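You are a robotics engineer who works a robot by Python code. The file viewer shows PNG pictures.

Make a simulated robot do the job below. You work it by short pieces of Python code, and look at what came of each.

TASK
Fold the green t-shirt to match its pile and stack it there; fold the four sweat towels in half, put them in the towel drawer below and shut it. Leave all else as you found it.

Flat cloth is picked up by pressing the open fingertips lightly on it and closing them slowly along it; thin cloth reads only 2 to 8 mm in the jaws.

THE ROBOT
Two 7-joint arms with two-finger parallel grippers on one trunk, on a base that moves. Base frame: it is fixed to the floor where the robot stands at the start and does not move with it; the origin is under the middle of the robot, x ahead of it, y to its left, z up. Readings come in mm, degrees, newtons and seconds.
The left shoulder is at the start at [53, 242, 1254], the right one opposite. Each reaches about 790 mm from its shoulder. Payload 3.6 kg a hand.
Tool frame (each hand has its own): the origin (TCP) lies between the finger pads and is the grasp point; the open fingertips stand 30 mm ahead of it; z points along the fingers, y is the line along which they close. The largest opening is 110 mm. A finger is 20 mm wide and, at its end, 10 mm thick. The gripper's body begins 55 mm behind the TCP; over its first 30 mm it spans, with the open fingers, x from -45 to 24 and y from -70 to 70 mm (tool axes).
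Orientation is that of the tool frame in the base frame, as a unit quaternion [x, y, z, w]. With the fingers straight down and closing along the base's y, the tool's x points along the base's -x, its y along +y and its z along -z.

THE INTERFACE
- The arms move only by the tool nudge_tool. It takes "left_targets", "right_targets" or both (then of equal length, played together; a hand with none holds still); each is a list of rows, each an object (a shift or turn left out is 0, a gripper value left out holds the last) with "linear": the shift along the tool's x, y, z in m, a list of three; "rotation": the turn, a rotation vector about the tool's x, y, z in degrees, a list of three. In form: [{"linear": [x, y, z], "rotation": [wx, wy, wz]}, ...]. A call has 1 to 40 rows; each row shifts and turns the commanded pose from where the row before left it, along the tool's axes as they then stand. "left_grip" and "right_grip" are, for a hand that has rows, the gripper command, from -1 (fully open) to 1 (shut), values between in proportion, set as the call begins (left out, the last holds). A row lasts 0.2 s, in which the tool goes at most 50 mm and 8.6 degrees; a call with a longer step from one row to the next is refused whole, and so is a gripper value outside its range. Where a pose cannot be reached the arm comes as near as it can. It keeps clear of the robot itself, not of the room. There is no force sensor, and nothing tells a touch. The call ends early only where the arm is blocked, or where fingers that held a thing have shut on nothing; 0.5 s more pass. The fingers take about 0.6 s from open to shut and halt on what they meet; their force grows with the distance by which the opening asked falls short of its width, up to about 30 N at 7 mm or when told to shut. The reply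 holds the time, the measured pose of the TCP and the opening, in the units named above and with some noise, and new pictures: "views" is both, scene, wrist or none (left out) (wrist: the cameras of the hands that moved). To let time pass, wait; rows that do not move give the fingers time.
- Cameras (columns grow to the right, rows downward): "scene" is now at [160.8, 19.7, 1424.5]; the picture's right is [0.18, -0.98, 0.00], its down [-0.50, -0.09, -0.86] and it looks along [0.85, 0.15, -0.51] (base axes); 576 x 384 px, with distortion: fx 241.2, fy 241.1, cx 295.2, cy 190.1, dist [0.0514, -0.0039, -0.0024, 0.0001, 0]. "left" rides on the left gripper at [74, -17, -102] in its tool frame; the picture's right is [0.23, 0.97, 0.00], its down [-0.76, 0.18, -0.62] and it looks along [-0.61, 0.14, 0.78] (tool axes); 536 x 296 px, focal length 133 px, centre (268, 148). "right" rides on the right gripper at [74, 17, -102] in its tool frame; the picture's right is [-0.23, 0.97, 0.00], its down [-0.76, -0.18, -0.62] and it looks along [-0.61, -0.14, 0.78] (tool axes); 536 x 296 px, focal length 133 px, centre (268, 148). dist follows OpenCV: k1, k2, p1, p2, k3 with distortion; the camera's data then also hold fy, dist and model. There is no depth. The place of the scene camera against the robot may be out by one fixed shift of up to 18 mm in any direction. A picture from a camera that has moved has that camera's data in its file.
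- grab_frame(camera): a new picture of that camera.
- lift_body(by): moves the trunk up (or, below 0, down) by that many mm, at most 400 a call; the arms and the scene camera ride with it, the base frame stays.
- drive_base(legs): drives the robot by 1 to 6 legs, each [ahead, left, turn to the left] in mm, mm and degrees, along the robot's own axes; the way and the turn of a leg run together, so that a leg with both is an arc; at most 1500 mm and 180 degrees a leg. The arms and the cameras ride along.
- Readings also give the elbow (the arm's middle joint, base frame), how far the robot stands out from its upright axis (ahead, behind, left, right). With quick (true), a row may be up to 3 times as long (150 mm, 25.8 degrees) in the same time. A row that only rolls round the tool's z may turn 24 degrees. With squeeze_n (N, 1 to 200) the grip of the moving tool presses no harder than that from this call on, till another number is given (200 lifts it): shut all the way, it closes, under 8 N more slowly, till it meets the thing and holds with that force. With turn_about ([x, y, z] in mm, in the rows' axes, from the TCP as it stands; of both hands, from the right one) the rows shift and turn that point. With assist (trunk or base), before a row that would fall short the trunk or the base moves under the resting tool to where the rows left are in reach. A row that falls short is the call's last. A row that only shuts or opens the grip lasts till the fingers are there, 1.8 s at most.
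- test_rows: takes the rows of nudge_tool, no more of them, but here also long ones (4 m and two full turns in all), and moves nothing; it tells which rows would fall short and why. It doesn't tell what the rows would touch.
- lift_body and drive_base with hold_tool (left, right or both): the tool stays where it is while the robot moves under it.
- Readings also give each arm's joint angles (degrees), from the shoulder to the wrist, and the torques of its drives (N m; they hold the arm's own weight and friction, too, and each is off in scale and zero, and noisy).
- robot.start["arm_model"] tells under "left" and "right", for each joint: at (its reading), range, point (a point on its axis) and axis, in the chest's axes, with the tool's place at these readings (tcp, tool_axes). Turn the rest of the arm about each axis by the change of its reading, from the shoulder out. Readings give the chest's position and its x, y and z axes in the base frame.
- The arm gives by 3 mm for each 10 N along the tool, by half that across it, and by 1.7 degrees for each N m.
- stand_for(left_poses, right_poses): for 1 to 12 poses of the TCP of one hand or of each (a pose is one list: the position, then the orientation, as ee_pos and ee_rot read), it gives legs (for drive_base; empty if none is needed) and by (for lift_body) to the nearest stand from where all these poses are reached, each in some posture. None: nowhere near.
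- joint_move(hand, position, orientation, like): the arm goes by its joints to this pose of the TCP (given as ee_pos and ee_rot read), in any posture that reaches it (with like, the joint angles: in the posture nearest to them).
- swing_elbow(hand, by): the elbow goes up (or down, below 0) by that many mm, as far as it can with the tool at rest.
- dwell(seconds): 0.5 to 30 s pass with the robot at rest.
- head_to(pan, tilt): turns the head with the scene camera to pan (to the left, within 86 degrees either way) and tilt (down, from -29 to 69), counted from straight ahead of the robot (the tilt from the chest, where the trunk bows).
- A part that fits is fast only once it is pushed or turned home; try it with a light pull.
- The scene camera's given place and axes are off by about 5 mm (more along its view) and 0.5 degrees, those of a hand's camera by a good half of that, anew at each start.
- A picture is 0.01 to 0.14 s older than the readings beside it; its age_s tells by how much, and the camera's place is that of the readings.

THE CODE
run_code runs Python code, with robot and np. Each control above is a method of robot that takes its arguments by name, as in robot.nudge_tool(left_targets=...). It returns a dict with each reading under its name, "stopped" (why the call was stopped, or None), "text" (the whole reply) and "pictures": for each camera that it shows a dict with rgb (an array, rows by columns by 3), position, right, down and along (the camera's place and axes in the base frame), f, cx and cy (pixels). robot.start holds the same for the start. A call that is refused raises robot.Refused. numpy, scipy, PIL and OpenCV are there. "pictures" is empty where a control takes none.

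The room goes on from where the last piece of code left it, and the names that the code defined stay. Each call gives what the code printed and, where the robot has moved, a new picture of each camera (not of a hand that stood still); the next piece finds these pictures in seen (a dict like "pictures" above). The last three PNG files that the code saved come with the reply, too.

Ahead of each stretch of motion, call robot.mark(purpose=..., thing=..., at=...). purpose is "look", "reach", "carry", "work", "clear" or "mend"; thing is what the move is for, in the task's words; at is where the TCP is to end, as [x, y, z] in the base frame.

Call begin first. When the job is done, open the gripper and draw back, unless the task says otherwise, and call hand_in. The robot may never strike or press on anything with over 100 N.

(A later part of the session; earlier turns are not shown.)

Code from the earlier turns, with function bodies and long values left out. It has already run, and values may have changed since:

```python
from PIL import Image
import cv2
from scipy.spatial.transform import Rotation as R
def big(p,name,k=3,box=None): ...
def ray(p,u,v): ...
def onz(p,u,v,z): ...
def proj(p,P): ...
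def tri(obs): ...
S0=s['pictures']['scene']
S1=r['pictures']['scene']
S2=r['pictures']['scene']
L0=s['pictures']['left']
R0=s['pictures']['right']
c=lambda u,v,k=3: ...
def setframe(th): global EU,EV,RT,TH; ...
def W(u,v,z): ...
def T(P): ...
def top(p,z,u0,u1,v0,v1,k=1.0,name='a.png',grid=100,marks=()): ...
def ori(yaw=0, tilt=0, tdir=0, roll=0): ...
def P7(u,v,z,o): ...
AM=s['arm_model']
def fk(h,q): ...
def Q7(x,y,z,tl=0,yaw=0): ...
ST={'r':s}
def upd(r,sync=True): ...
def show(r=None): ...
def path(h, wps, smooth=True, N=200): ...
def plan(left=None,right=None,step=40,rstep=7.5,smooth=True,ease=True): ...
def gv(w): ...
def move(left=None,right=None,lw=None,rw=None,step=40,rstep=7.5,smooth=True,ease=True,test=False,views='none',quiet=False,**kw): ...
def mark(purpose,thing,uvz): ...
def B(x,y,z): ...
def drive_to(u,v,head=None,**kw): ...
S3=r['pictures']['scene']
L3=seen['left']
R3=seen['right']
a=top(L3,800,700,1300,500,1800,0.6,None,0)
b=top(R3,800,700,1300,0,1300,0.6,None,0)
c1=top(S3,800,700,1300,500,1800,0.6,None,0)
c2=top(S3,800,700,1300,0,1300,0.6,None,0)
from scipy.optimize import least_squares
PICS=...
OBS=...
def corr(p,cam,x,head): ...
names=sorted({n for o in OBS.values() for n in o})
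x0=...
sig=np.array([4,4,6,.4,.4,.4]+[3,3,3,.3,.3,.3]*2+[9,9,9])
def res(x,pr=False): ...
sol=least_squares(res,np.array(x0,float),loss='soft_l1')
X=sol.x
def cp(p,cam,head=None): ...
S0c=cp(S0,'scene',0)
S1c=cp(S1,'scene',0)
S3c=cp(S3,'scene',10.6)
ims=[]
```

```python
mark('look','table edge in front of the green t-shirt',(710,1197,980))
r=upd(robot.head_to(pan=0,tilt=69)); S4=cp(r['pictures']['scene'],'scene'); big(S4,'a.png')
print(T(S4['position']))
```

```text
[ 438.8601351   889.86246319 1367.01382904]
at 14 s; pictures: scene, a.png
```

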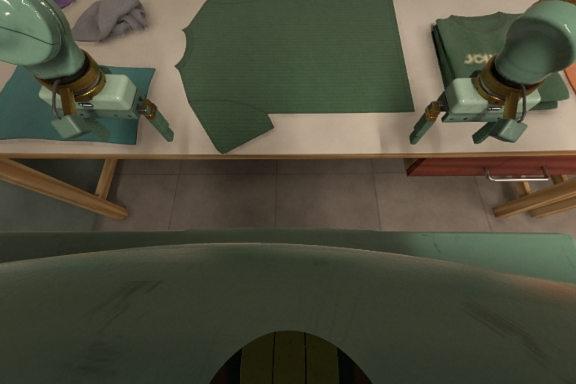

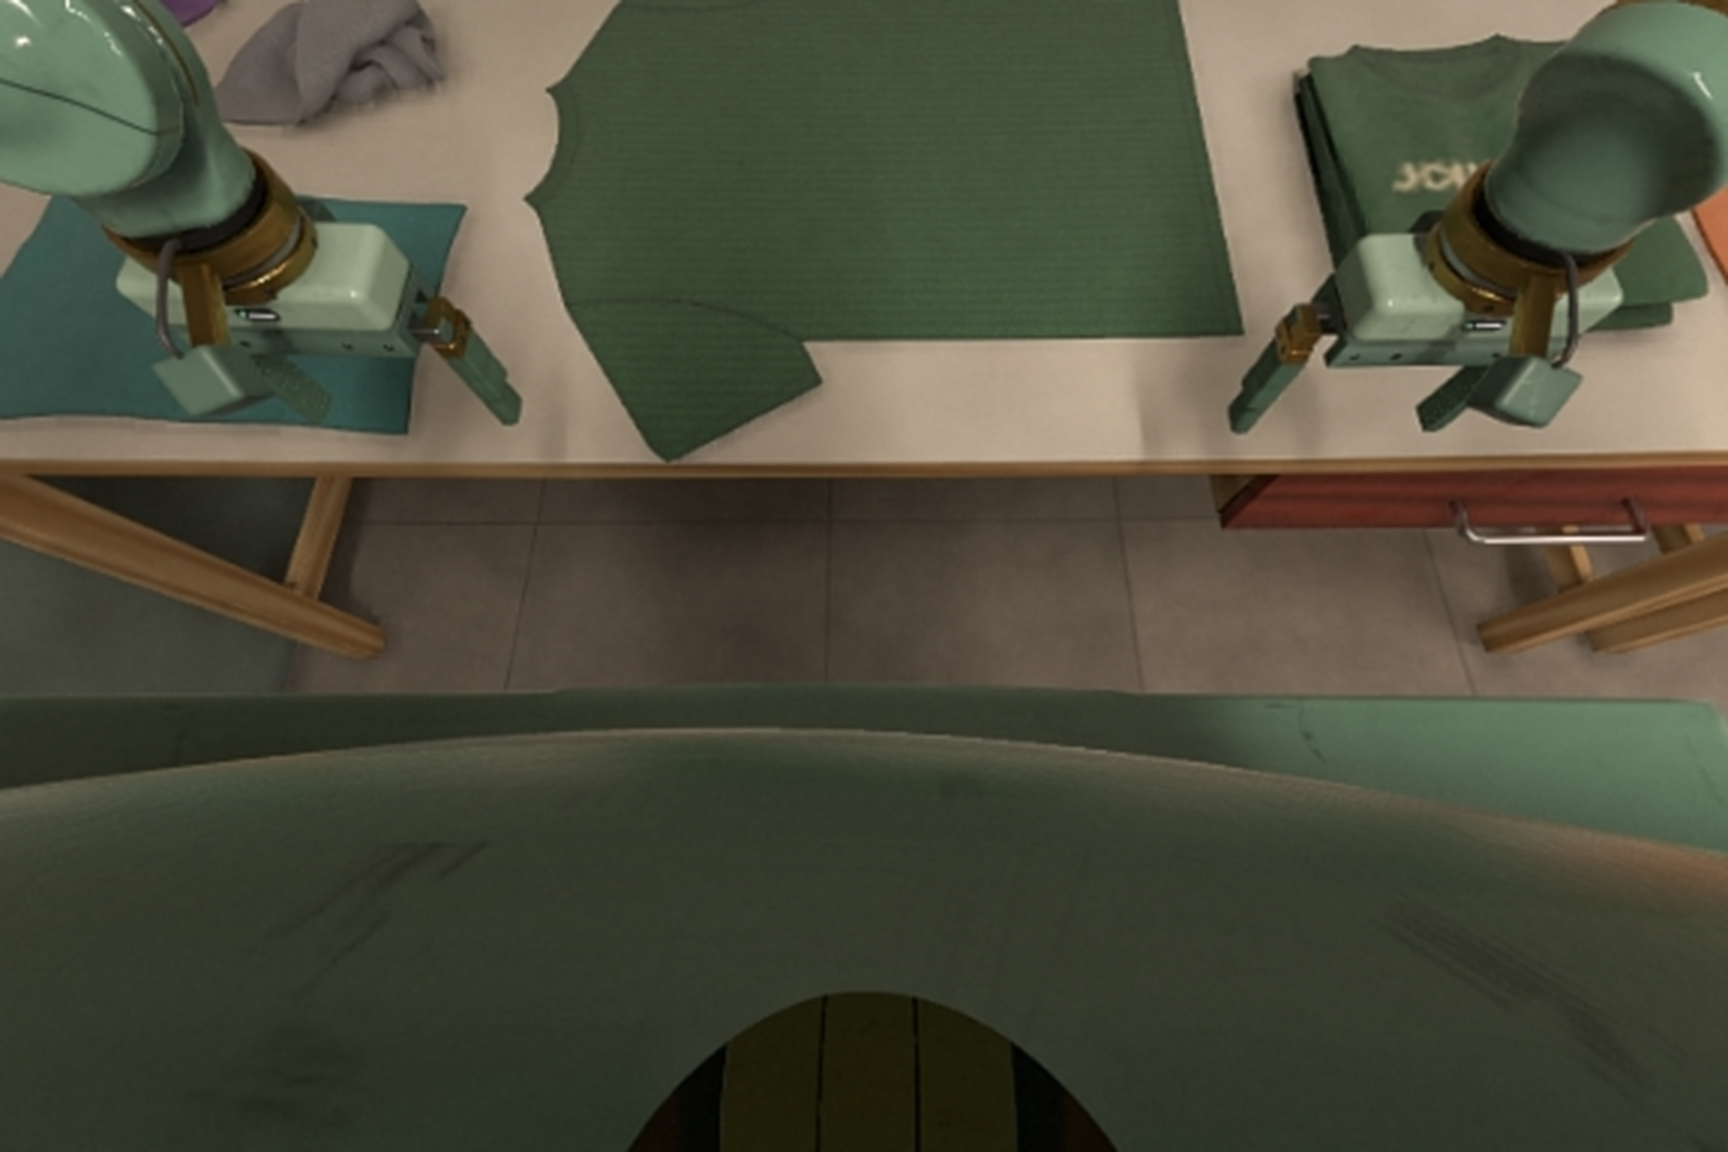

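```python
def chest(r=None):
    r=r or ST['r']; return np.array(r['chest position'],float),np.array(r['chest axes'],float).T
def ik(h,P,O,q0,ch=None,wreg=0.02,qref=None):
    cpos,cR=ch or chest(); p=cR.T@(np.array(P)-cpos); Rm=cR.T@O.as_matrix(); rg=np.array(AM[h]['range']); qref=np.array(q0 if qref is None else qref,float)
    def f(q):
        a,b,_=fk(h,q); return np.r_[a-p,200*R.from_matrix(b@Rm.T).as_rotvec(),wreg*(q-qref)]
    so=least_squares(f,np.clip(q0,rg[:,0]+1,rg[:,1]-1),bounds=(rg[:,0],rg[:,1]),max_nfev=60)
    return so.x,np.linalg.norm(so.fun[:6]),T(cpos+cR@fk(h,so.x)[2][3])
rng=np.random.default_rng(0)
for h,v in(('left',1080),('right',575)):
    for yaw in(-90,0,90):
        print(h,yaw); sols=[]
        for t in range(14):
            rg=np.array(AM[h]['range']); q,e,el=ik(h,W(830,v,840),ori(yaw),rng.uniform(rg[:,0],rg[:,1])*0.7,qref=rg.mean(1)*[1,.5,1,1,1,1,1],wreg=0.05)
            if e<2 and all(np.abs(q-x).max()>15 for x in sols): sols.append(q); print('   ',np.round(q),np.round(el))
```

```text
left -90
    [  75.   30. -100.   78. -126.   79.  120.] [ 649. 1271. 1151.]
    [  31.  -14.    7.   78.   30. -128.  -48.] [ 543. 1068.  995.]
    [  44.   22.  -47.   78.   79. -114.  -16.] [ 586. 1236. 1035.]
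left 0
    [  34.  -23.   20.   78.   13. -122.   29.] [ 546. 1028. 1011.]
    [ 34. -23.  20.  78. 108. 122. 124.] [ 546. 1028. 1012.]
    [  33.    4.  -17.   78.   59. -130.   63.] [ 553. 1156.  991.]
left 90
    [  34.  -23.   20.   78.   13. -122.  119.] [ 546. 1028. 1012.]
    [  93.   22. -132.   78.  -97.   56.  -51.] [ 680. 1237. 1221.]
    [  34.  -23.   20.   78.  108.  122. -145.] [ 546. 1028. 1012.]
right -90
    [  32.   11.    1.   76.   56. -129.  133.] [543. 598. 993.]
    [  51.  -23.   60.   76.  -15. -107.   81.] [ 605.  756. 1058.]
    [  36.   29.  -27.   76.   77. -116.  144.] [ 547.  515. 1029.]
    [  99.  -11.  147.   76.   53.   44. -152.] [ 692.  702. 1250.]
    [  86.   42. -119.   76. -106.   63.  -72.] [ 623.  465. 1200.]
right 0
    [  36.   -7.   26.   76.   26. -127.   21.] [ 563.  682. 1000.]
    [  35.   27.  -22.   76.   74. -119.   53.] [ 545.  527. 1021.]
    [ 51. -23.  60.  76.  97. 107. 103.] [ 606.  756. 1058.]
    [  46.  -20.   50.   76.   -4. -114.   -1.] [ 592.  740. 1037.]
    [  45.   39.  -48.   76. -159.  103.  172.] [ 560.  478. 1070.]
right 90
    [  41.   36.  -40.   76.   82. -108.  -34.] [ 554.  490. 1053.]
    [ 51. -23.  60.  76.  97. 107.  13.] [ 606.  756. 1058.]
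    [  33.   20.  -12.   76.   67. -125.  -40.] [ 542.  555. 1005.]
    [  69.   46.  -90.   76. -127.   80.  101.] [ 595.  454. 1147.]
    [ 86. -23. 120.  76.  73.  65.  16.] [ 673.  755. 1193.]
at 14 s; pictures: none, as the robot has not moved
```

```python
ZT=802.0
mark('reach','green t-shirt, near sleeve and hem corner',(797,1070,875))
r=drive_to(370,830)
move(left=[((797,1070,1000),ori(-90))],right=[((912,575,1000),ori(-90))],test=True)
```

```text
left T [ 752.6 1128.7  980.4] cmd [ 752.6 1128.7  980.4] z [ 0. -0. -1.] y [ 0.01  1.   -0.  ] w 109.9 elb [ 619. 1290. 1371.] q [-46. 134.  22. 122. 108. -53.  72.]
right T [750.2 528.9 980.6] cmd [750.2 528.9 980.6] z [ 0.  0. -1.] y [0. 1. 0.] w 109.9 elb [ 584.  320. 1285.] q [ 112.   63. -127.  122. -118.   79. -145.]
base [370. 827.] 10.3 chest [ 406.  830. 1256.] pitch 5.3 out [440.0, 300.0, 540.0, 580.0] trunk [-370.0, 393.0] stopped None t 15.9
12 rows: every row is in reach
at 16 s; pictures: scene, right, left
```

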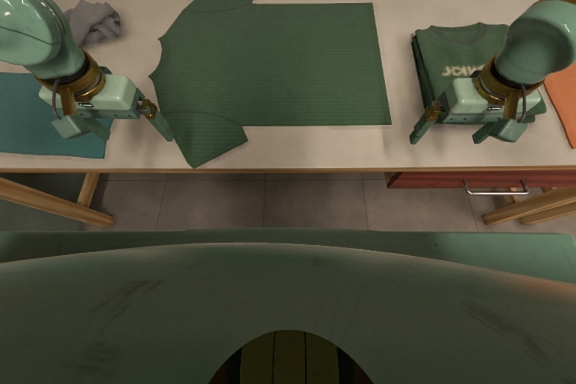

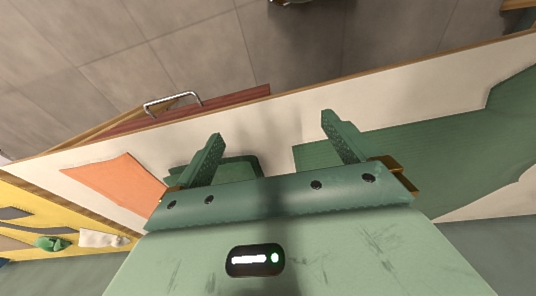

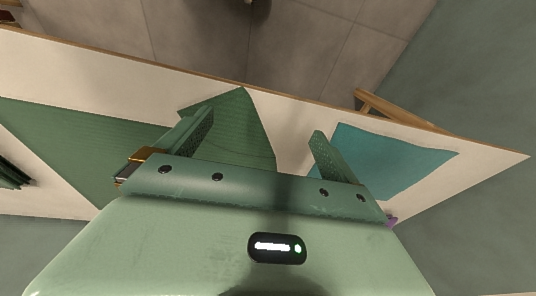

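```python
def pics(*cams):
    out=[]
    for k in cams:
        r=robot.grab_frame(camera=k); out.append(cp(r['pictures'][k],k))
    return out if len(out)>1 else out[0]
L4,R4=cp(seen['left'],'left'),cp(seen['right'],'right')
move(left=[((795,1072,1000),ori(-90))],right=[((912,572,1000),ori(-90))],lw=48,rw=48)
L5,R5=pics('left','right')
r=upd(robot.lift_body(by=-120)); show()
r=upd(robot.head_to(pan=0,tilt=45))
L6,R6,S6=pics('left','right','scene')
big(L5,'a.png');big(L6,'b.png');big(R6,'c.png')
```

```text
left T [ 795.4 1071.6 1000.4] cmd [ 795. 1072. 1000.] z [-0.  0. -1.] y [ 1. -0. -0.] w 48.3 elb [ 652. 1268. 1348.] q [-57. 138.  41. 114. 116. -66. -11.]
right T [912.7 571.9 999.6] cmd [ 912.  572. 1000.] z [-0.  0. -1.] y [ 1. -0. -0.] w 48.3 elb [ 683.  412. 1268.] q [ 101.   39. -111.   82. -109.   88.  -75.]
base [370. 827.] 10.3 chest [ 406.  830. 1256.] pitch 5.3 out [600.0, 300.0, 510.0, 490.0] trunk [-370.0, 393.0] stopped None t 19.0
left T [ 795.7 1071.9  881.3] cmd [ 795.7 1071.9  881.3] z [-0.  0. -1.] y [ 1. -0. -0.] w 48.3 elb [ 683. 1239. 1280.] q [-39. 145.  25. 123. 116. -49. -13.]
right T [912.5 571.9 881. ] cmd [912.5 571.9 881. ] z [-0.  0. -1.] y [ 1. -0. -0.] w 48.3 elb [ 701.  386. 1139.] q [ 105.   45. -106.   93. -115.   91.  -70.]
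base [370. 827.] 10.3 chest [ 443.  830. 1136.] pitch 11.4 out [600.0, 300.0, 480.0, 520.0] trunk [-250.0, 513.0] stopped None t 21.1
at 22 s; pictures: scene, right, left, a.png, b.png, c.png
```

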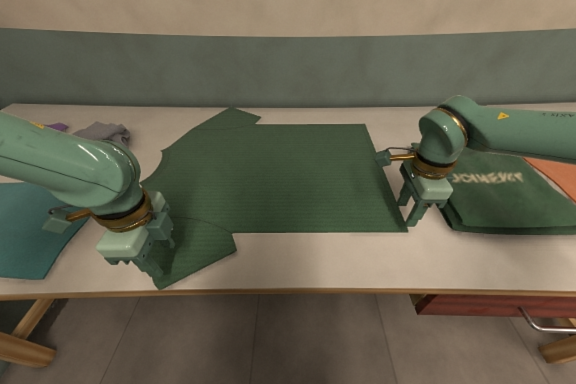

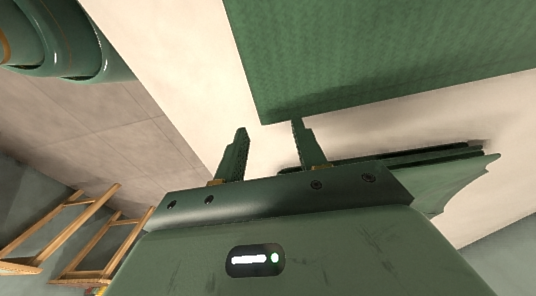

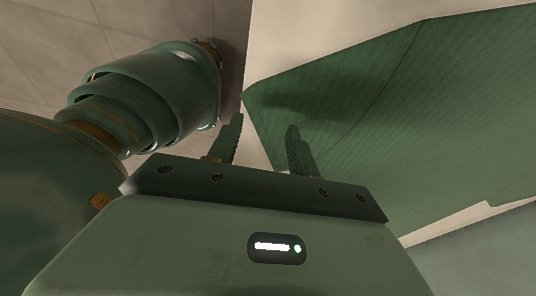

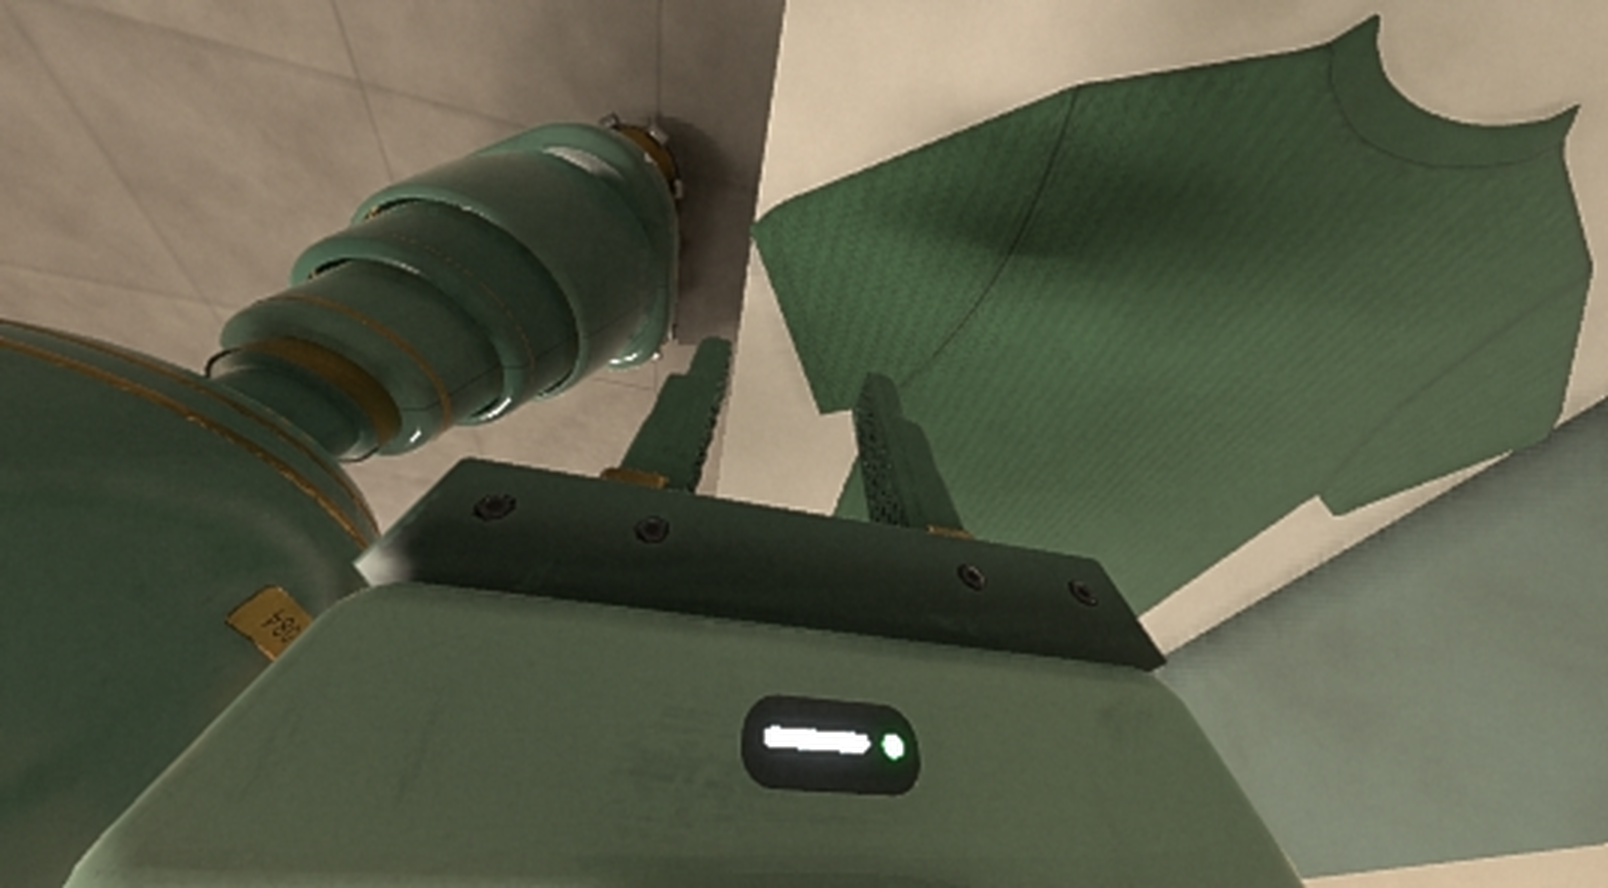

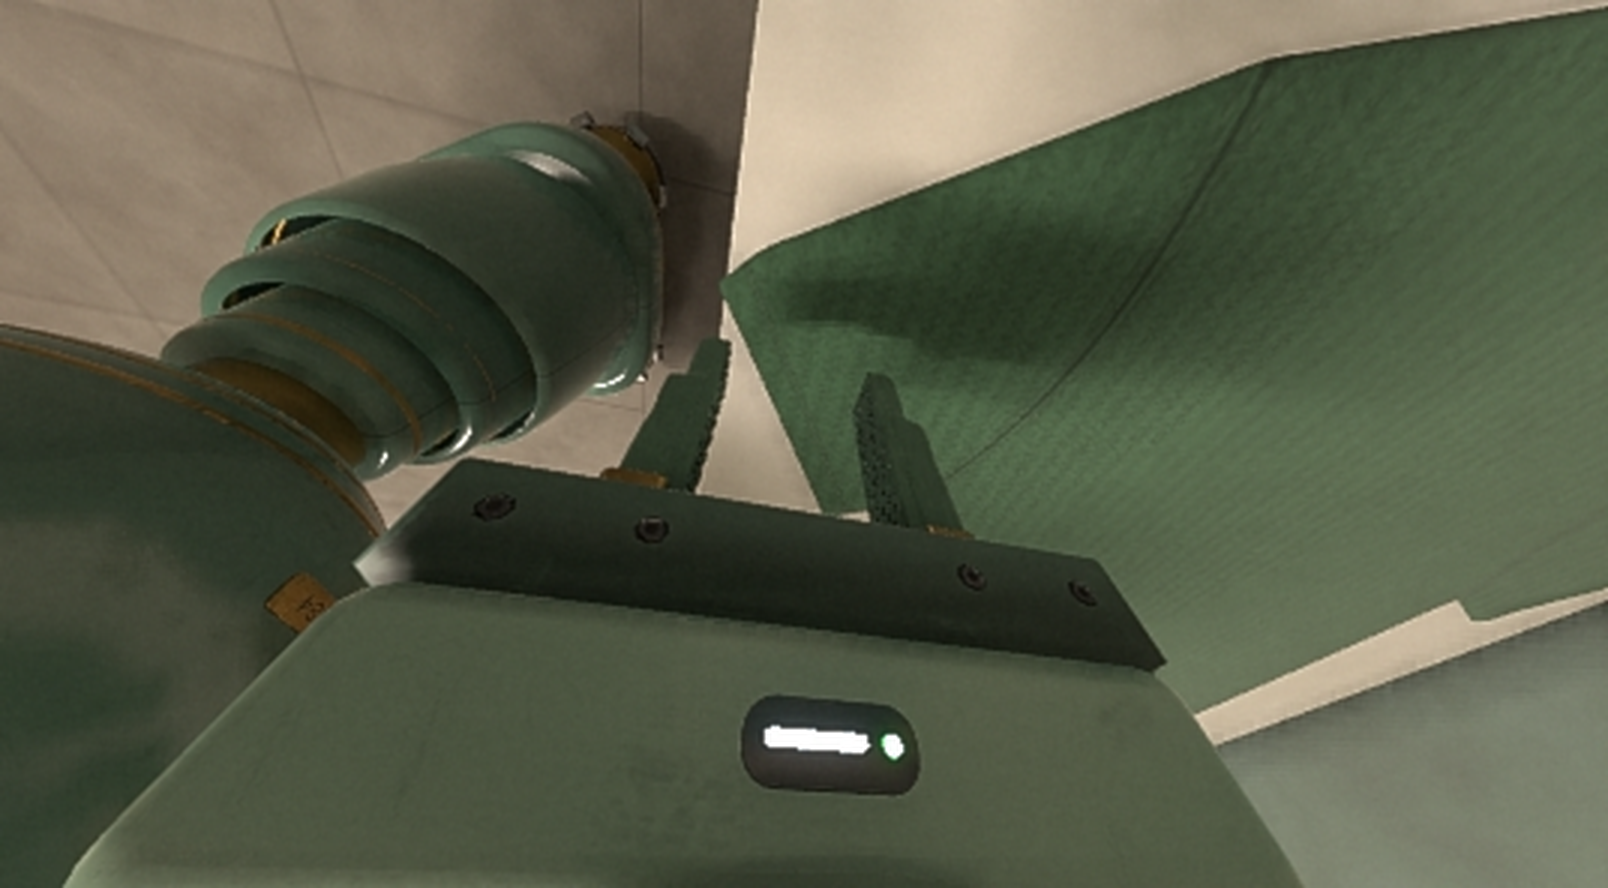

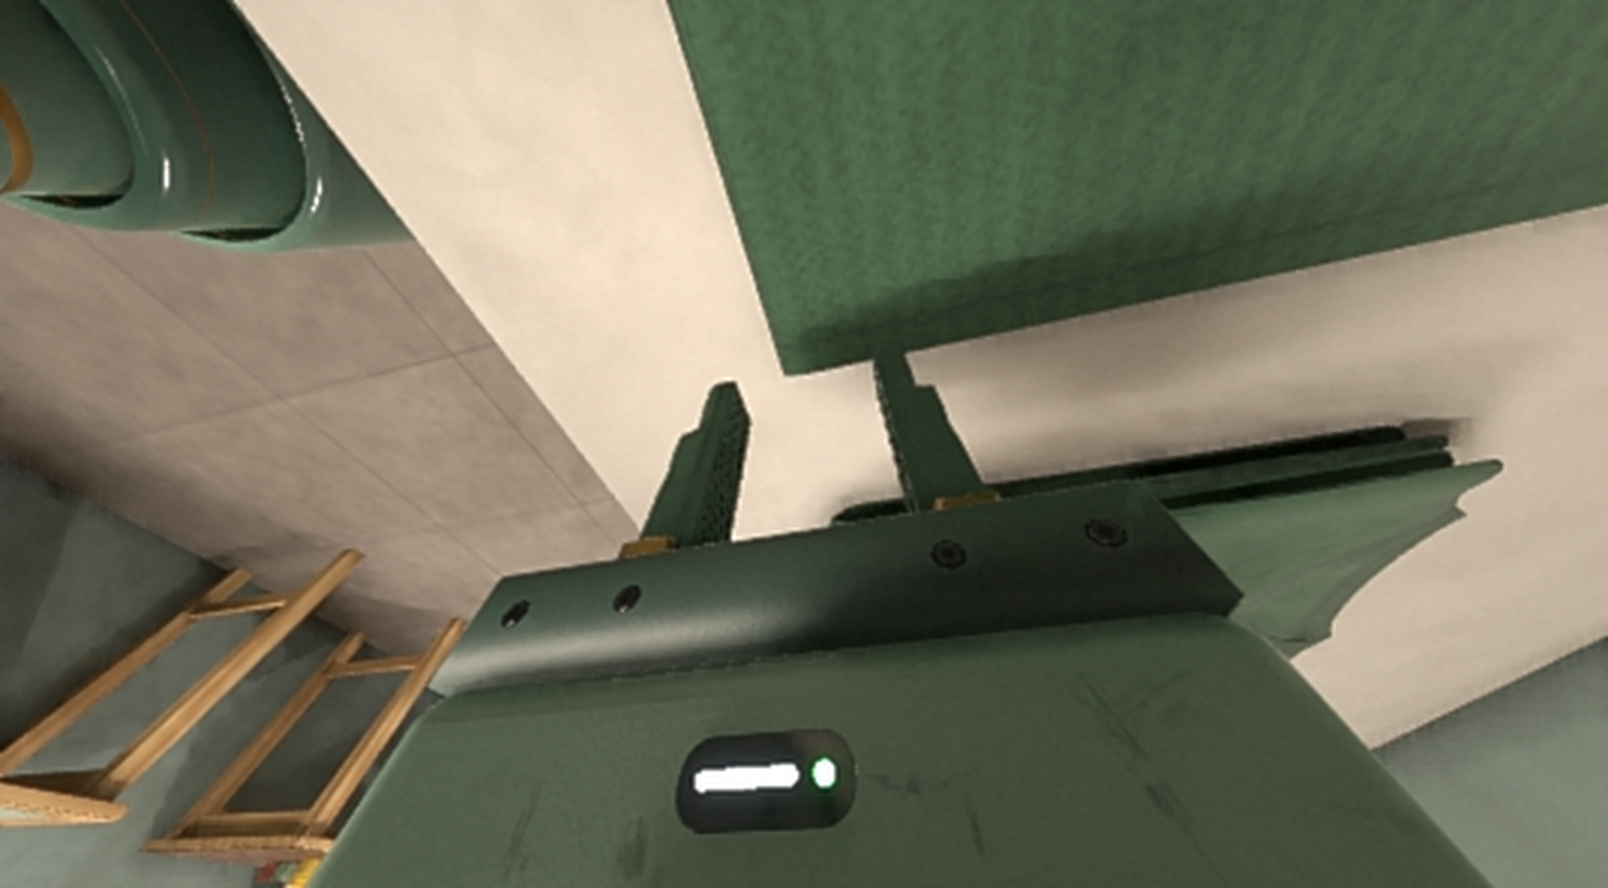

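```python
for nm,ob in dict(stn=[(L5,*c(751,230)),(L6,*c(720,286))],seam=[(L5,*c(1076,86)),(L6,*c(1273,59))],sln=[(L5,*c(821,414)),(L6,*c(824,515))],af=[(L5,*c(1319,495)),(L6,*c(1459,599))]).items():
    Xp,e=tri(ob); print(nm,np.round(T(Xp),1),e)
print('stn',T(onz(L6,*c(720,286),804)),'hn',T(onz(R6,*c(785,376),804)), 'edge',T(onz(L6,*c(757,0),802)),T(onz(R6,*c(235,0),802)),T(onz(R6,*c(640,540),802)))
def side(p,v,u0,u1,z0,z1,k=0.6):
    us=np.arange(u0,u1,1/k); zs=np.arange(z1,z0,-1/k); Z,U=np.meshgrid(zs,us,indexing='ij')
    P=np.stack([U,np.full_like(U,v),Z],-1).reshape(-1,3)@RT.T; q=proj(p,P).astype(np.float32); q[((P-p['position'])@p['along'])<10]=-10; q=q.reshape(U.shape+(2,))
    im=cv2.remap(np.ascontiguousarray(p['rgb']),q[...,0],q[...,1],cv2.INTER_CUBIC)
    im=np.clip(im*1.5,0,255).astype(np.uint8)
    for u in range(int(np.ceil(u0/100)*100),u1,100): x=int((u-u0)*k); cv2.line(im,(x,0),(x,9999),(0,0,255),1); cv2.putText(im,str(u),(x,12),0,0.4,(255,255,0))
    for z in range(int(np.ceil(z0/100)*100),z1,100): y=int((z1-z)*k); cv2.line(im,(0,y),(9999,y),(0,0,255),1); cv2.putText(im,str(z),(0,y),0,0.4,(255,255,0))
    return im
Image.fromarray(np.hstack([side(p,827,100,900,0,1200,0.7) for p in (L5,L6,R6)])).save('a.png')
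```

```text
stn [ 759.9 1081.5  808.6] [array([-0.4, -0.3]), array([0.6, 0.4])]
seam [ 927.5 1194.3  803.1] [array([-0., -0.]), array([0., 0.])]
sln [843.1 946.4 804.8] [array([-0.5,  0. ]), array([0.7, 0. ])]
af [1400.2  964.6  802.5] [array([-0.5,  0.2]), array([ 0.7, -0.2])]
stn [ 758.42023984 1080.21412772  804.        ] hn [894.7923133  556.55760328 804.        ] edge [ 760.64111832 1168.35998184  802.        ] [765.98711927 717.36648547 802.        ] [762.0692494  455.53394825 802.        ]
at 22 s; pictures: a.png
```

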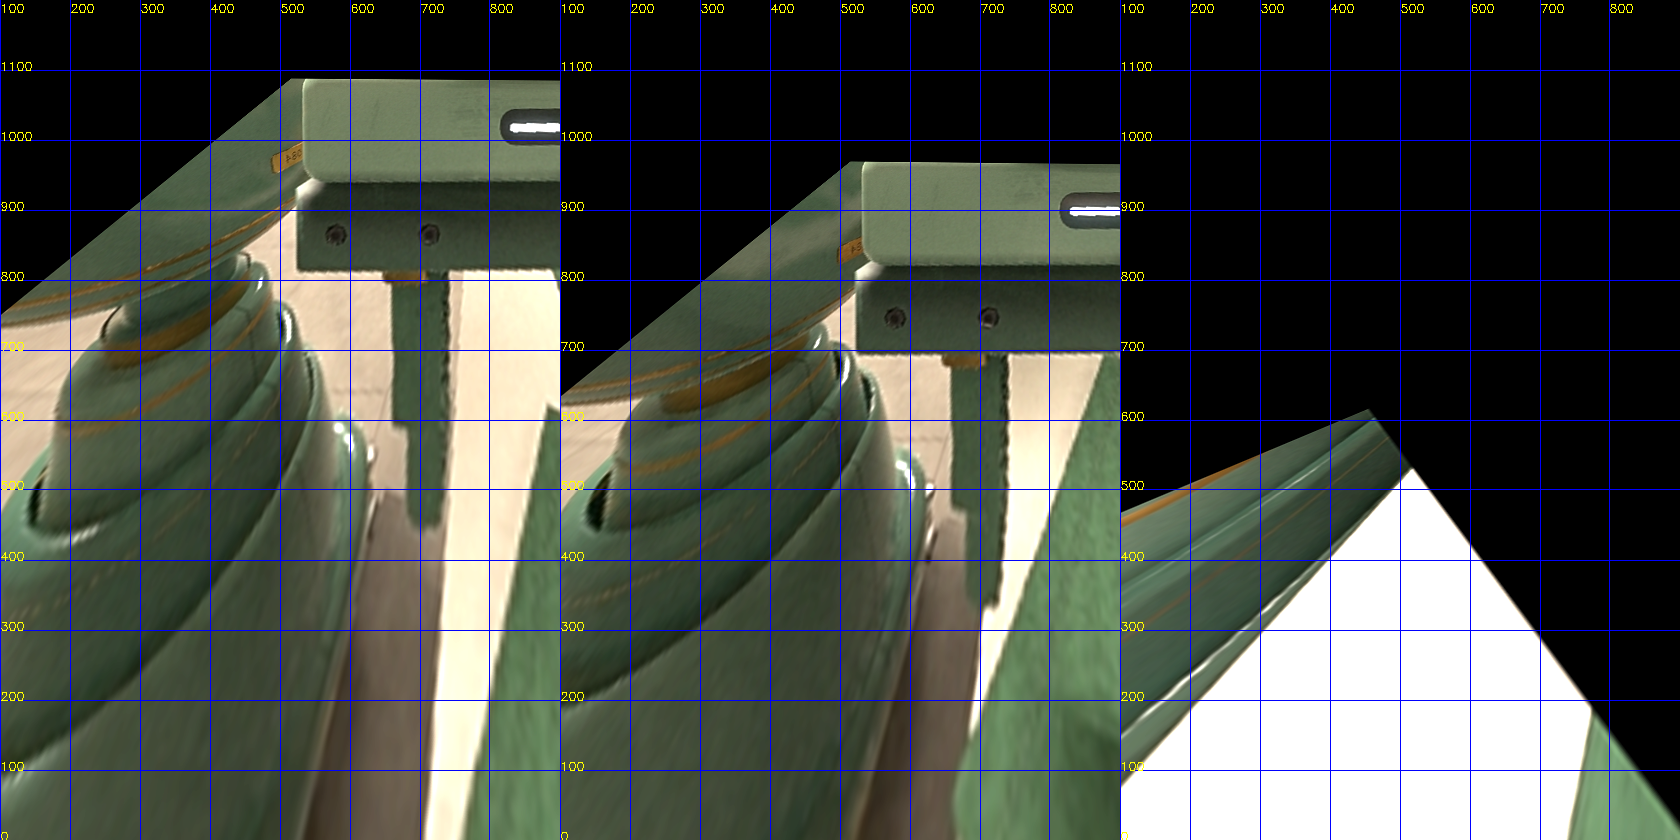

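```python
Z0=ZT+30
oA=ori(-90)
def foldwps(f,L,v,sgn=1,zend=10,pk=0.85,o=oA,oe=None):
    # fold line f, flap length L; from the -sgn side to the +sgn side
    out=[]
    for a,b in((-0.5,0.62*pk),(0,pk),(0.5,0.62*pk),(1,0)):
        out.append(((f+sgn*a*L,v,Z0+max(zend,b*L)),o if (oe is None or a<1) else oe))
    return out
move(left=[((792,1072,Z0),oA),((608,1072,Z0+25),oA)]+foldwps(795,187,1072),right=[((915,572,Z0),oA),((731,572,Z0+20),oA)]+foldwps(795,64,572),test=True)
q,e,el=ik('left',W(792,1072,860),oA,[100,45,-110,110,110,-70,0],wreg=0.05); print(np.round(q),e,el)
q,e,el=ik('left',W(792,1072,860),oA,[60,45,-60,110,90,-100,-10],wreg=0.05); print(np.round(q),e,el)
```

```text
22 rows: left hand would fall short: row 5, 6, 7, 19, 20, 21, 22 (row 5: joint 4 at its end (1 is at the shoulder); short by 4.0 mm and 0.0 degrees; another posture of the arm reaches the last pose; with assist the robot looks for a place from which the rows are in reach)
[ 109.   56. -116.  123.  107.  -85.    2.] 0.020578489811663252 [ 662.96598613 1312.88361997 1145.67738296]
[  70.   56.  -69.  123.  111. -115.   11.] 0.05686882394001585 [ 636.02554066 1315.75512519 1038.8352445 ]
at 22 s; pictures: scene
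```

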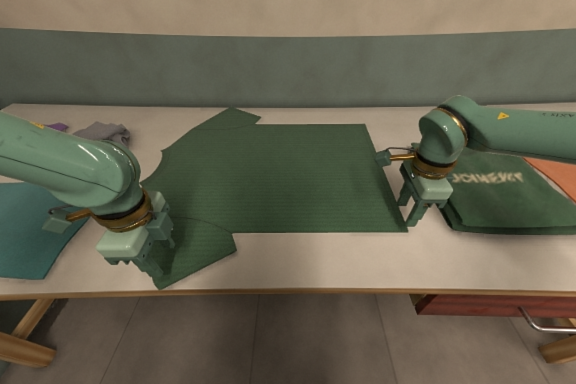

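```python
def jpath(h,q1,n=11):
    q0=np.array(ST['r'][h+'_joint angles']); cpos,cR=chest()
    for t in np.linspace(0,1,n):
        p,Rm,pts=fk(h,q0+(q1-q0)*t); print(round(t,1),np.round(T(cpos+cR@p)),'z',np.round(T(cR@Rm[:,2]),2),'elb',np.round(T(cpos+cR@pts[3])))
for qq in ([135,45,-150,123,116,-60,-10],[109,56,-116,123,107,-85,2]):
    q,e,el=ik('left',W(792,1072,885),oA,qq,wreg=0.05); print(np.round(q),e,el); jpath('left',q)
```

```text
[ 137.   42. -147.  124.  113.  -59.   -7.] 0.00848420558879634 [ 675.73361143 1267.62053823 1253.99983648]
0.0 [ 795. 1072.  881.] z [-0.  0. -1.] elb [ 684. 1238. 1280.]
0.1 [ 804. 1178.  920.] z [ 0.1   0.05 -0.99] elb [ 610. 1289. 1305.]
0.2 [ 783. 1245.  932.] z [ 0.15  0.01 -0.99] elb [ 538. 1330. 1292.]
0.3 [ 759. 1264.  915.] z [ 0.19 -0.11 -0.98] elb [ 486. 1361. 1250.]
0.4 [ 750. 1239.  886.] z [ 0.22 -0.27 -0.94] elb [ 466. 1379. 1192.]
0.5 [ 756. 1181.  862.] z [ 0.2  -0.43 -0.88] elb [ 480. 1384. 1137.]
0.6 [ 766. 1110.  854.] z [ 0.12 -0.54 -0.83] elb [ 521. 1378. 1101.]
0.7 [ 768. 1048.  856.] z [ 0.02 -0.57 -0.82] elb [ 578. 1361. 1095.]
0.8 [ 767. 1015.  859.] z [-0.06 -0.48 -0.88] elb [ 632. 1336. 1123.]
0.9 [ 772. 1023.  864.] z [-0.07 -0.28 -0.96] elb [ 668. 1304. 1179.]
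1.0 [ 792. 1072.  885.] z [ 0. -0. -1.] elb [ 676. 1268. 1254.]
[ 113.   56. -115.  124.  112.  -87.    3.] 0.006895876740208094 [ 658.87754112 1315.16213709 1158.59662539]
0.0 [ 795. 1072.  881.] z [-0.  0. -1.] elb [ 684. 1238. 1280.]
0.1 [ 805. 1169.  919.] z [ 0.08  0.08 -0.99] elb [ 621. 1282. 1304.]
0.2 [ 787. 1238.  938.] z [ 0.11  0.1  -0.99] elb [ 557. 1319. 1300.]
0.3 [ 761. 1274.  933.] z [ 0.12  0.04 -0.99] elb [ 505. 1349. 1271.]
0.4 [ 743. 1275.  911.] z [ 0.12 -0.06 -0.99] elb [ 473. 1370. 1226.]
0.5 [ 739. 1247.  885.] z [ 0.11 -0.18 -0.98] elb [ 467. 1382. 1176.]
0.6 [ 746. 1201.  866.] z [ 0.08 -0.28 -0.96] elb [ 486. 1384. 1131.]
0.7 [ 758. 1148.  858.] z [ 0.03 -0.33 -0.94] elb [ 524. 1377. 1102.]
0.8 [ 769. 1103.  860.] z [-0.02 -0.3  -0.95] elb [ 573. 1363. 1097.]
0.9 [ 779. 1075.  869.] z [-0.04 -0.19 -0.98] elb [ 621. 1342. 1116.]
1.0 [ 792. 1072.  885.] z [ 0. -0. -1.] elb [ 659. 1315. 1159.]
at 22 s; pictures: none, as the robot has not moved
```

```python
mark('reach','green t-shirt, near sleeve (arm into working posture)',(792,1072,890))
q,e,el=ik('left',W(792,1072,890),oA,[105,56,-108,123,107,-90,2],wreg=0.05)
r=upd(robot.joint_move(hand='left',position=[float(x) for x in W(792,1072,890)],orientation=[float(x) for x in oA.as_quat()],like=[float(x) for x in q])); show()
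oI=ori(-90,-18); oE=ori(-90,-8)
move(left=[((792,1072,Z0),oA),((618,1072,Z0+25),oI)]+foldwps(795,187,1072,o=oI,oe=oE),right=[((915,572,Z0),oA),((731,572,Z0+20),oA)]+foldwps(795,64,572),test=True)
```

```text
left T [ 792.6 1071.7  889.4] cmd [ 792.6 1071.7  889.4] z [-0.  0. -1.] y [ 1. -0. -0.] w 48.3 elb [ 655. 1319. 1141.] q [ 106.   58. -107.  124.  113.  -93.    5.]
right T [912.6 572.1 879.3] cmd [912.6 572.1 879.3] z [-0.  0. -1.] y [ 1.  0. -0.] w 48.3 elb [ 701.  387. 1138.] q [ 104.   45. -106.   93. -115.   91.  -70.]
base [370. 827.] 10.3 chest [ 443.  830. 1137.] pitch 11.3 out [600.0, 300.0, 560.0, 520.0] trunk [-250.0, 513.0] stopped None t 27.0
22 rows: left hand would fall short: row 7 (row 7: joint 4 at its end (1 is at the shoulder); short by 12.0 mm and 1.0 degrees; another posture of the arm reaches the last pose; with assist the robot looks for a place from which the rows are in reach)
at 27 s; pictures: scene, left
```

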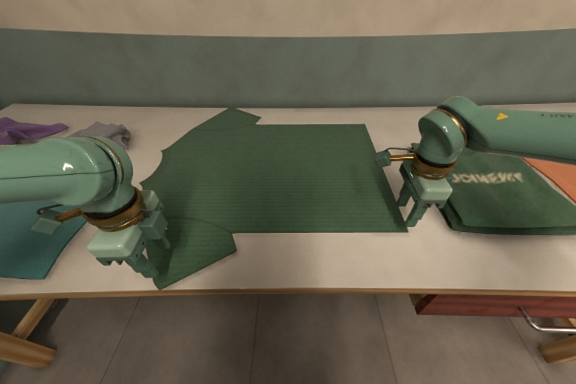

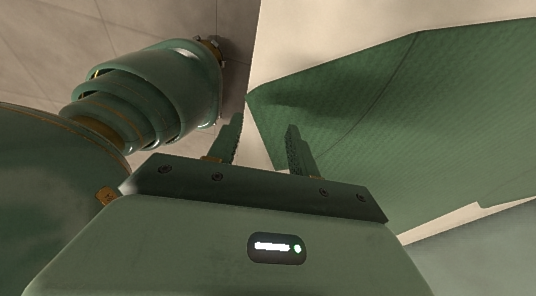

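```python
def tq(r=None):
    r=r or ST['r']; print('tq L',r['left_joint torques'],'R',r['right_joint torques'])
mark('reach','green t-shirt, near sleeve and hem corner',(792,1072,831))
tq()
move(left=[((792,1072,Z0+7),oA)],right=[((915,572,Z0+7),oA)],step=25); tq()
move(left=[((792,1072,Z0-1),oA)],right=[((915,572,Z0-1),oA)],step=5); tq()
```

```text
tq L [12.03, 0.12, 6.53, -0.09, 0.06, -0.04, -0.02] R [12.24, 0.34, 8.32, 0.16, 0.0, 0.08, 0.11]
left T [ 791.4 1071.9  838.9] cmd [ 792. 1072.  839.] z [ 0. -0. -1.] y [1. 0. 0.] w 48.3 elb [ 658. 1316. 1115.] q [  99.   57. -108.  122.  103.  -88.    3.]
right T [914.7 571.1 839.3] cmd [915. 572. 839.] z [ 0.  0. -1.] y [ 1.   -0.01  0.  ] w 48.3 elb [ 704.  391. 1117.] q [ 100.   44. -106.   90. -116.   86.  -68.]
base [370. 827.] 10.3 chest [ 443.  830. 1137.] pitch 11.3 out [600.0, 300.0, 560.0, 510.0] trunk [-250.0, 513.0] stopped None t 28.2
tq L [12.06, 0.56, 6.55, 0.79, -0.02, -0.01, -0.03] R [12.25, 1.21, 8.52, 0.94, -0.03, 0.09, 0.12]
left T [ 792.1 1072.2  833.1] cmd [ 792. 1072.  831.] z [ 0.01 -0.   -1.  ] y [1.   0.   0.01] w 48.3 elb [ 659. 1315. 1112.] q [  98.   56. -108.  121.  102.  -87.    3.]
right T [914.9 570.8 834. ] cmd [915. 572. 831.] z [ 0.01  0.   -1.  ] y [ 1.   -0.01  0.01] w 48.3 elb [ 705.  391. 1114.] q [  99.   44. -106.   90. -117.   85.  -67.]
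base [370. 827.] 10.3 chest [ 443.  830. 1137.] pitch 11.3 out [600.0, 300.0, 560.0, 510.0] trunk [-250.0, 513.0] stopped None t 28.9
tq L [11.18, 0.94, 4.63, 0.86, 0.32, -0.03, -0.01] R [9.46, 0.14, 6.24, 0.77, 0.12, 0.18, 0.13]
at 29 s; pictures: scene, right, left
```

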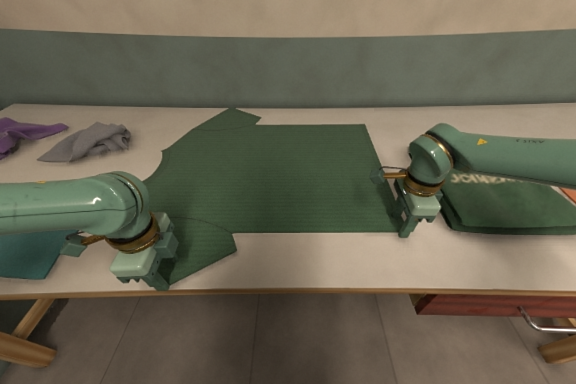

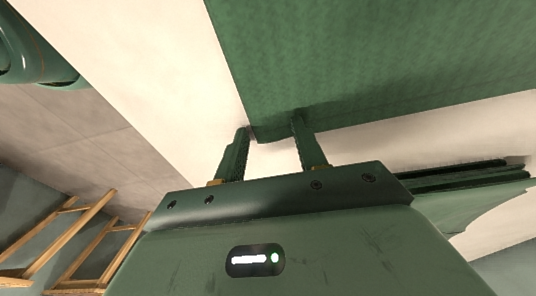

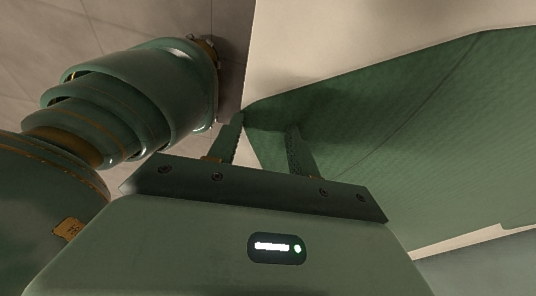

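```python
ZERO={'linear':[0,0,0],'rotation':[0,0,0]}
def grip(lw=None,rw=None,n=1,**kw):
    a={}
    if lw is not None: a['left_targets']=[ZERO]*n; a['left_grip']=gv(lw)
    if rw is not None: a['right_targets']=[ZERO]*n; a['right_grip']=gv(rw)
    r=upd(robot.nudge_tool(**a,**kw),False); show(r); return r
def wrists(name='a.png',box=(150,50,400,200),k=3.3,cams=('left','right')):
    ps=[pics(c_) for c_ in cams]
    im=np.hstack([p['rgb'][box[1]:box[3],box[0]:box[2]] for p in ps]); im=(255*(im/255.)**0.75).astype(np.uint8); big(im,name,k); return ps
grip(0,0,squeeze_n=7); tq(); wrists();
```

```text
left T [ 792.4 1072.1  833.1] cmd [ 792. 1072.  831.] z [ 0. -0. -1.] y [1. 0. 0.] w 3.8 elb [ 660. 1315. 1112.] q [  98.   56. -108.  121.  102.  -87.    3.]
right T [915.  571.5 834.2] cmd [915. 572. 831.] z [ 0.01  0.   -1.  ] y [ 1.   -0.    0.01] w 6.5 elb [ 705.  392. 1114.] q [  99.   44. -106.   90. -117.   85.  -68.]
base [370. 827.] 10.3 chest [ 443.  830. 1137.] pitch 11.3 out [600.0, 300.0, 560.0, 510.0] trunk [-250.0, 513.0] stopped None t 32.2
tq L [11.2, -0.22, 5.1, 0.31, 0.24, -0.14, -0.03] R [9.71, 1.7, 5.91, 1.07, 0.23, 0.23, 0.13]
at 32 s; pictures: scene, right, left, a.png
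```

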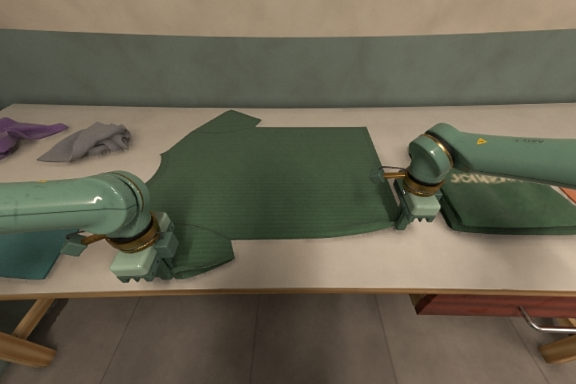

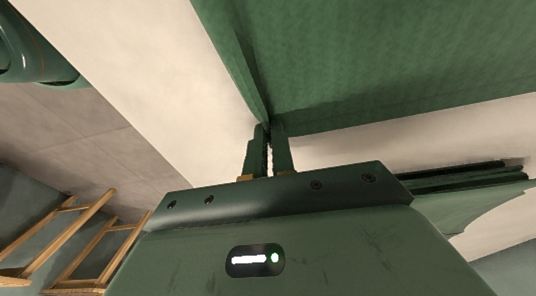

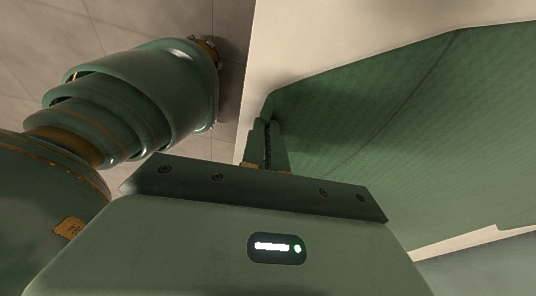

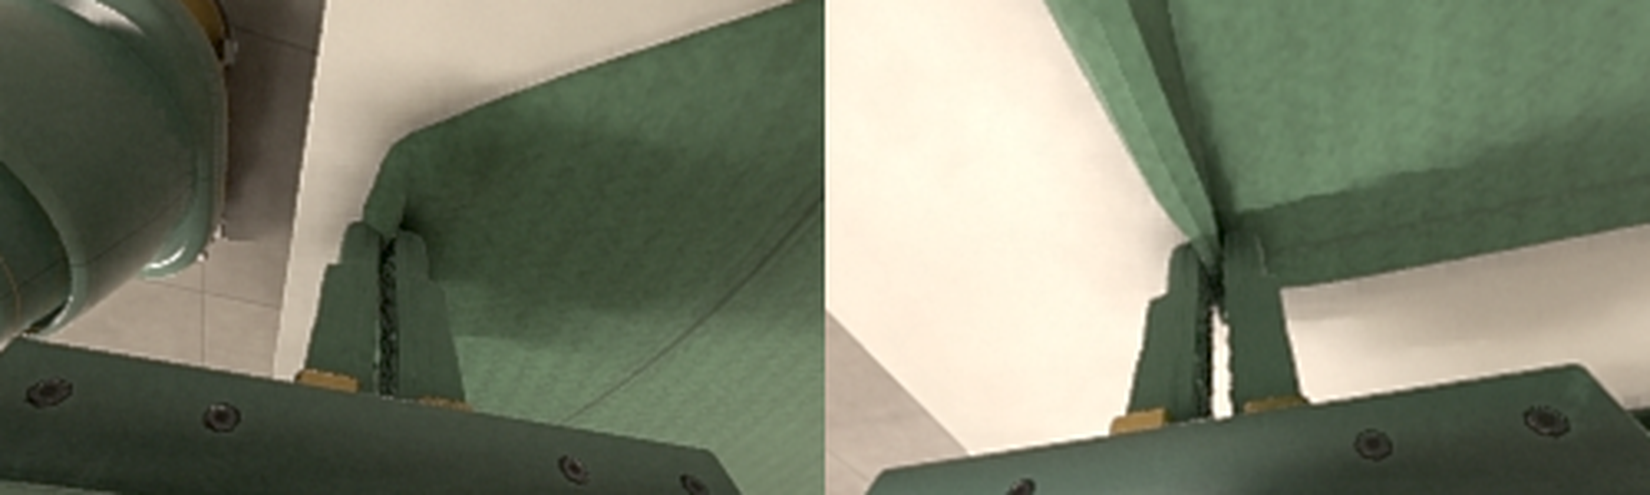

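```python
mark('work','green t-shirt (draw it nearer, then fold the near side)',(622,1072,850))
oI=ori(-90,-26)
wl=[((785,1072,Z0+12),oA),((622,1072,Z0+16),oI)]; wr=[((908,572,Z0+12),oA),((735,572,Z0+14),oA)]
rr=move(left=wl,right=wr,test=True)
if 'every row' in rr['text']:
    move(left=wl,right=wr,lw=0,rw=0,squeeze_n=200,step=22)
    S=pics('scene'); top(S,ZT+2,600,1560,350,1400,1.0,'b.png',50); wrists();
```

```text
6 rows: every row is in reach
left T [ 621.7 1071.8  847.8] cmd [ 622. 1072.  848.] z [-0.44  0.   -0.9 ] y [ 0.9   0.   -0.44] w 3.2 elb [ 632. 1334. 1115.] q [  99.   62. -116.  139.  122.  -94.   12.]
right T [734.7 571.6 845.9] cmd [735. 572. 846.] z [ 0.  0. -1.] y [ 1. -0.  0.] w 3.2 elb [ 619.  319. 1118.] q [  99.   64. -110.  134. -132.   89.  -45.]
base [370. 827.] 10.3 chest [ 443.  830. 1138.] pitch 11.3 out [420.0, 300.0, 580.0, 580.0] trunk [-250.0, 513.0] stopped None t 34.9
at 35 s; pictures: scene, right, left, b.png, a.png
```

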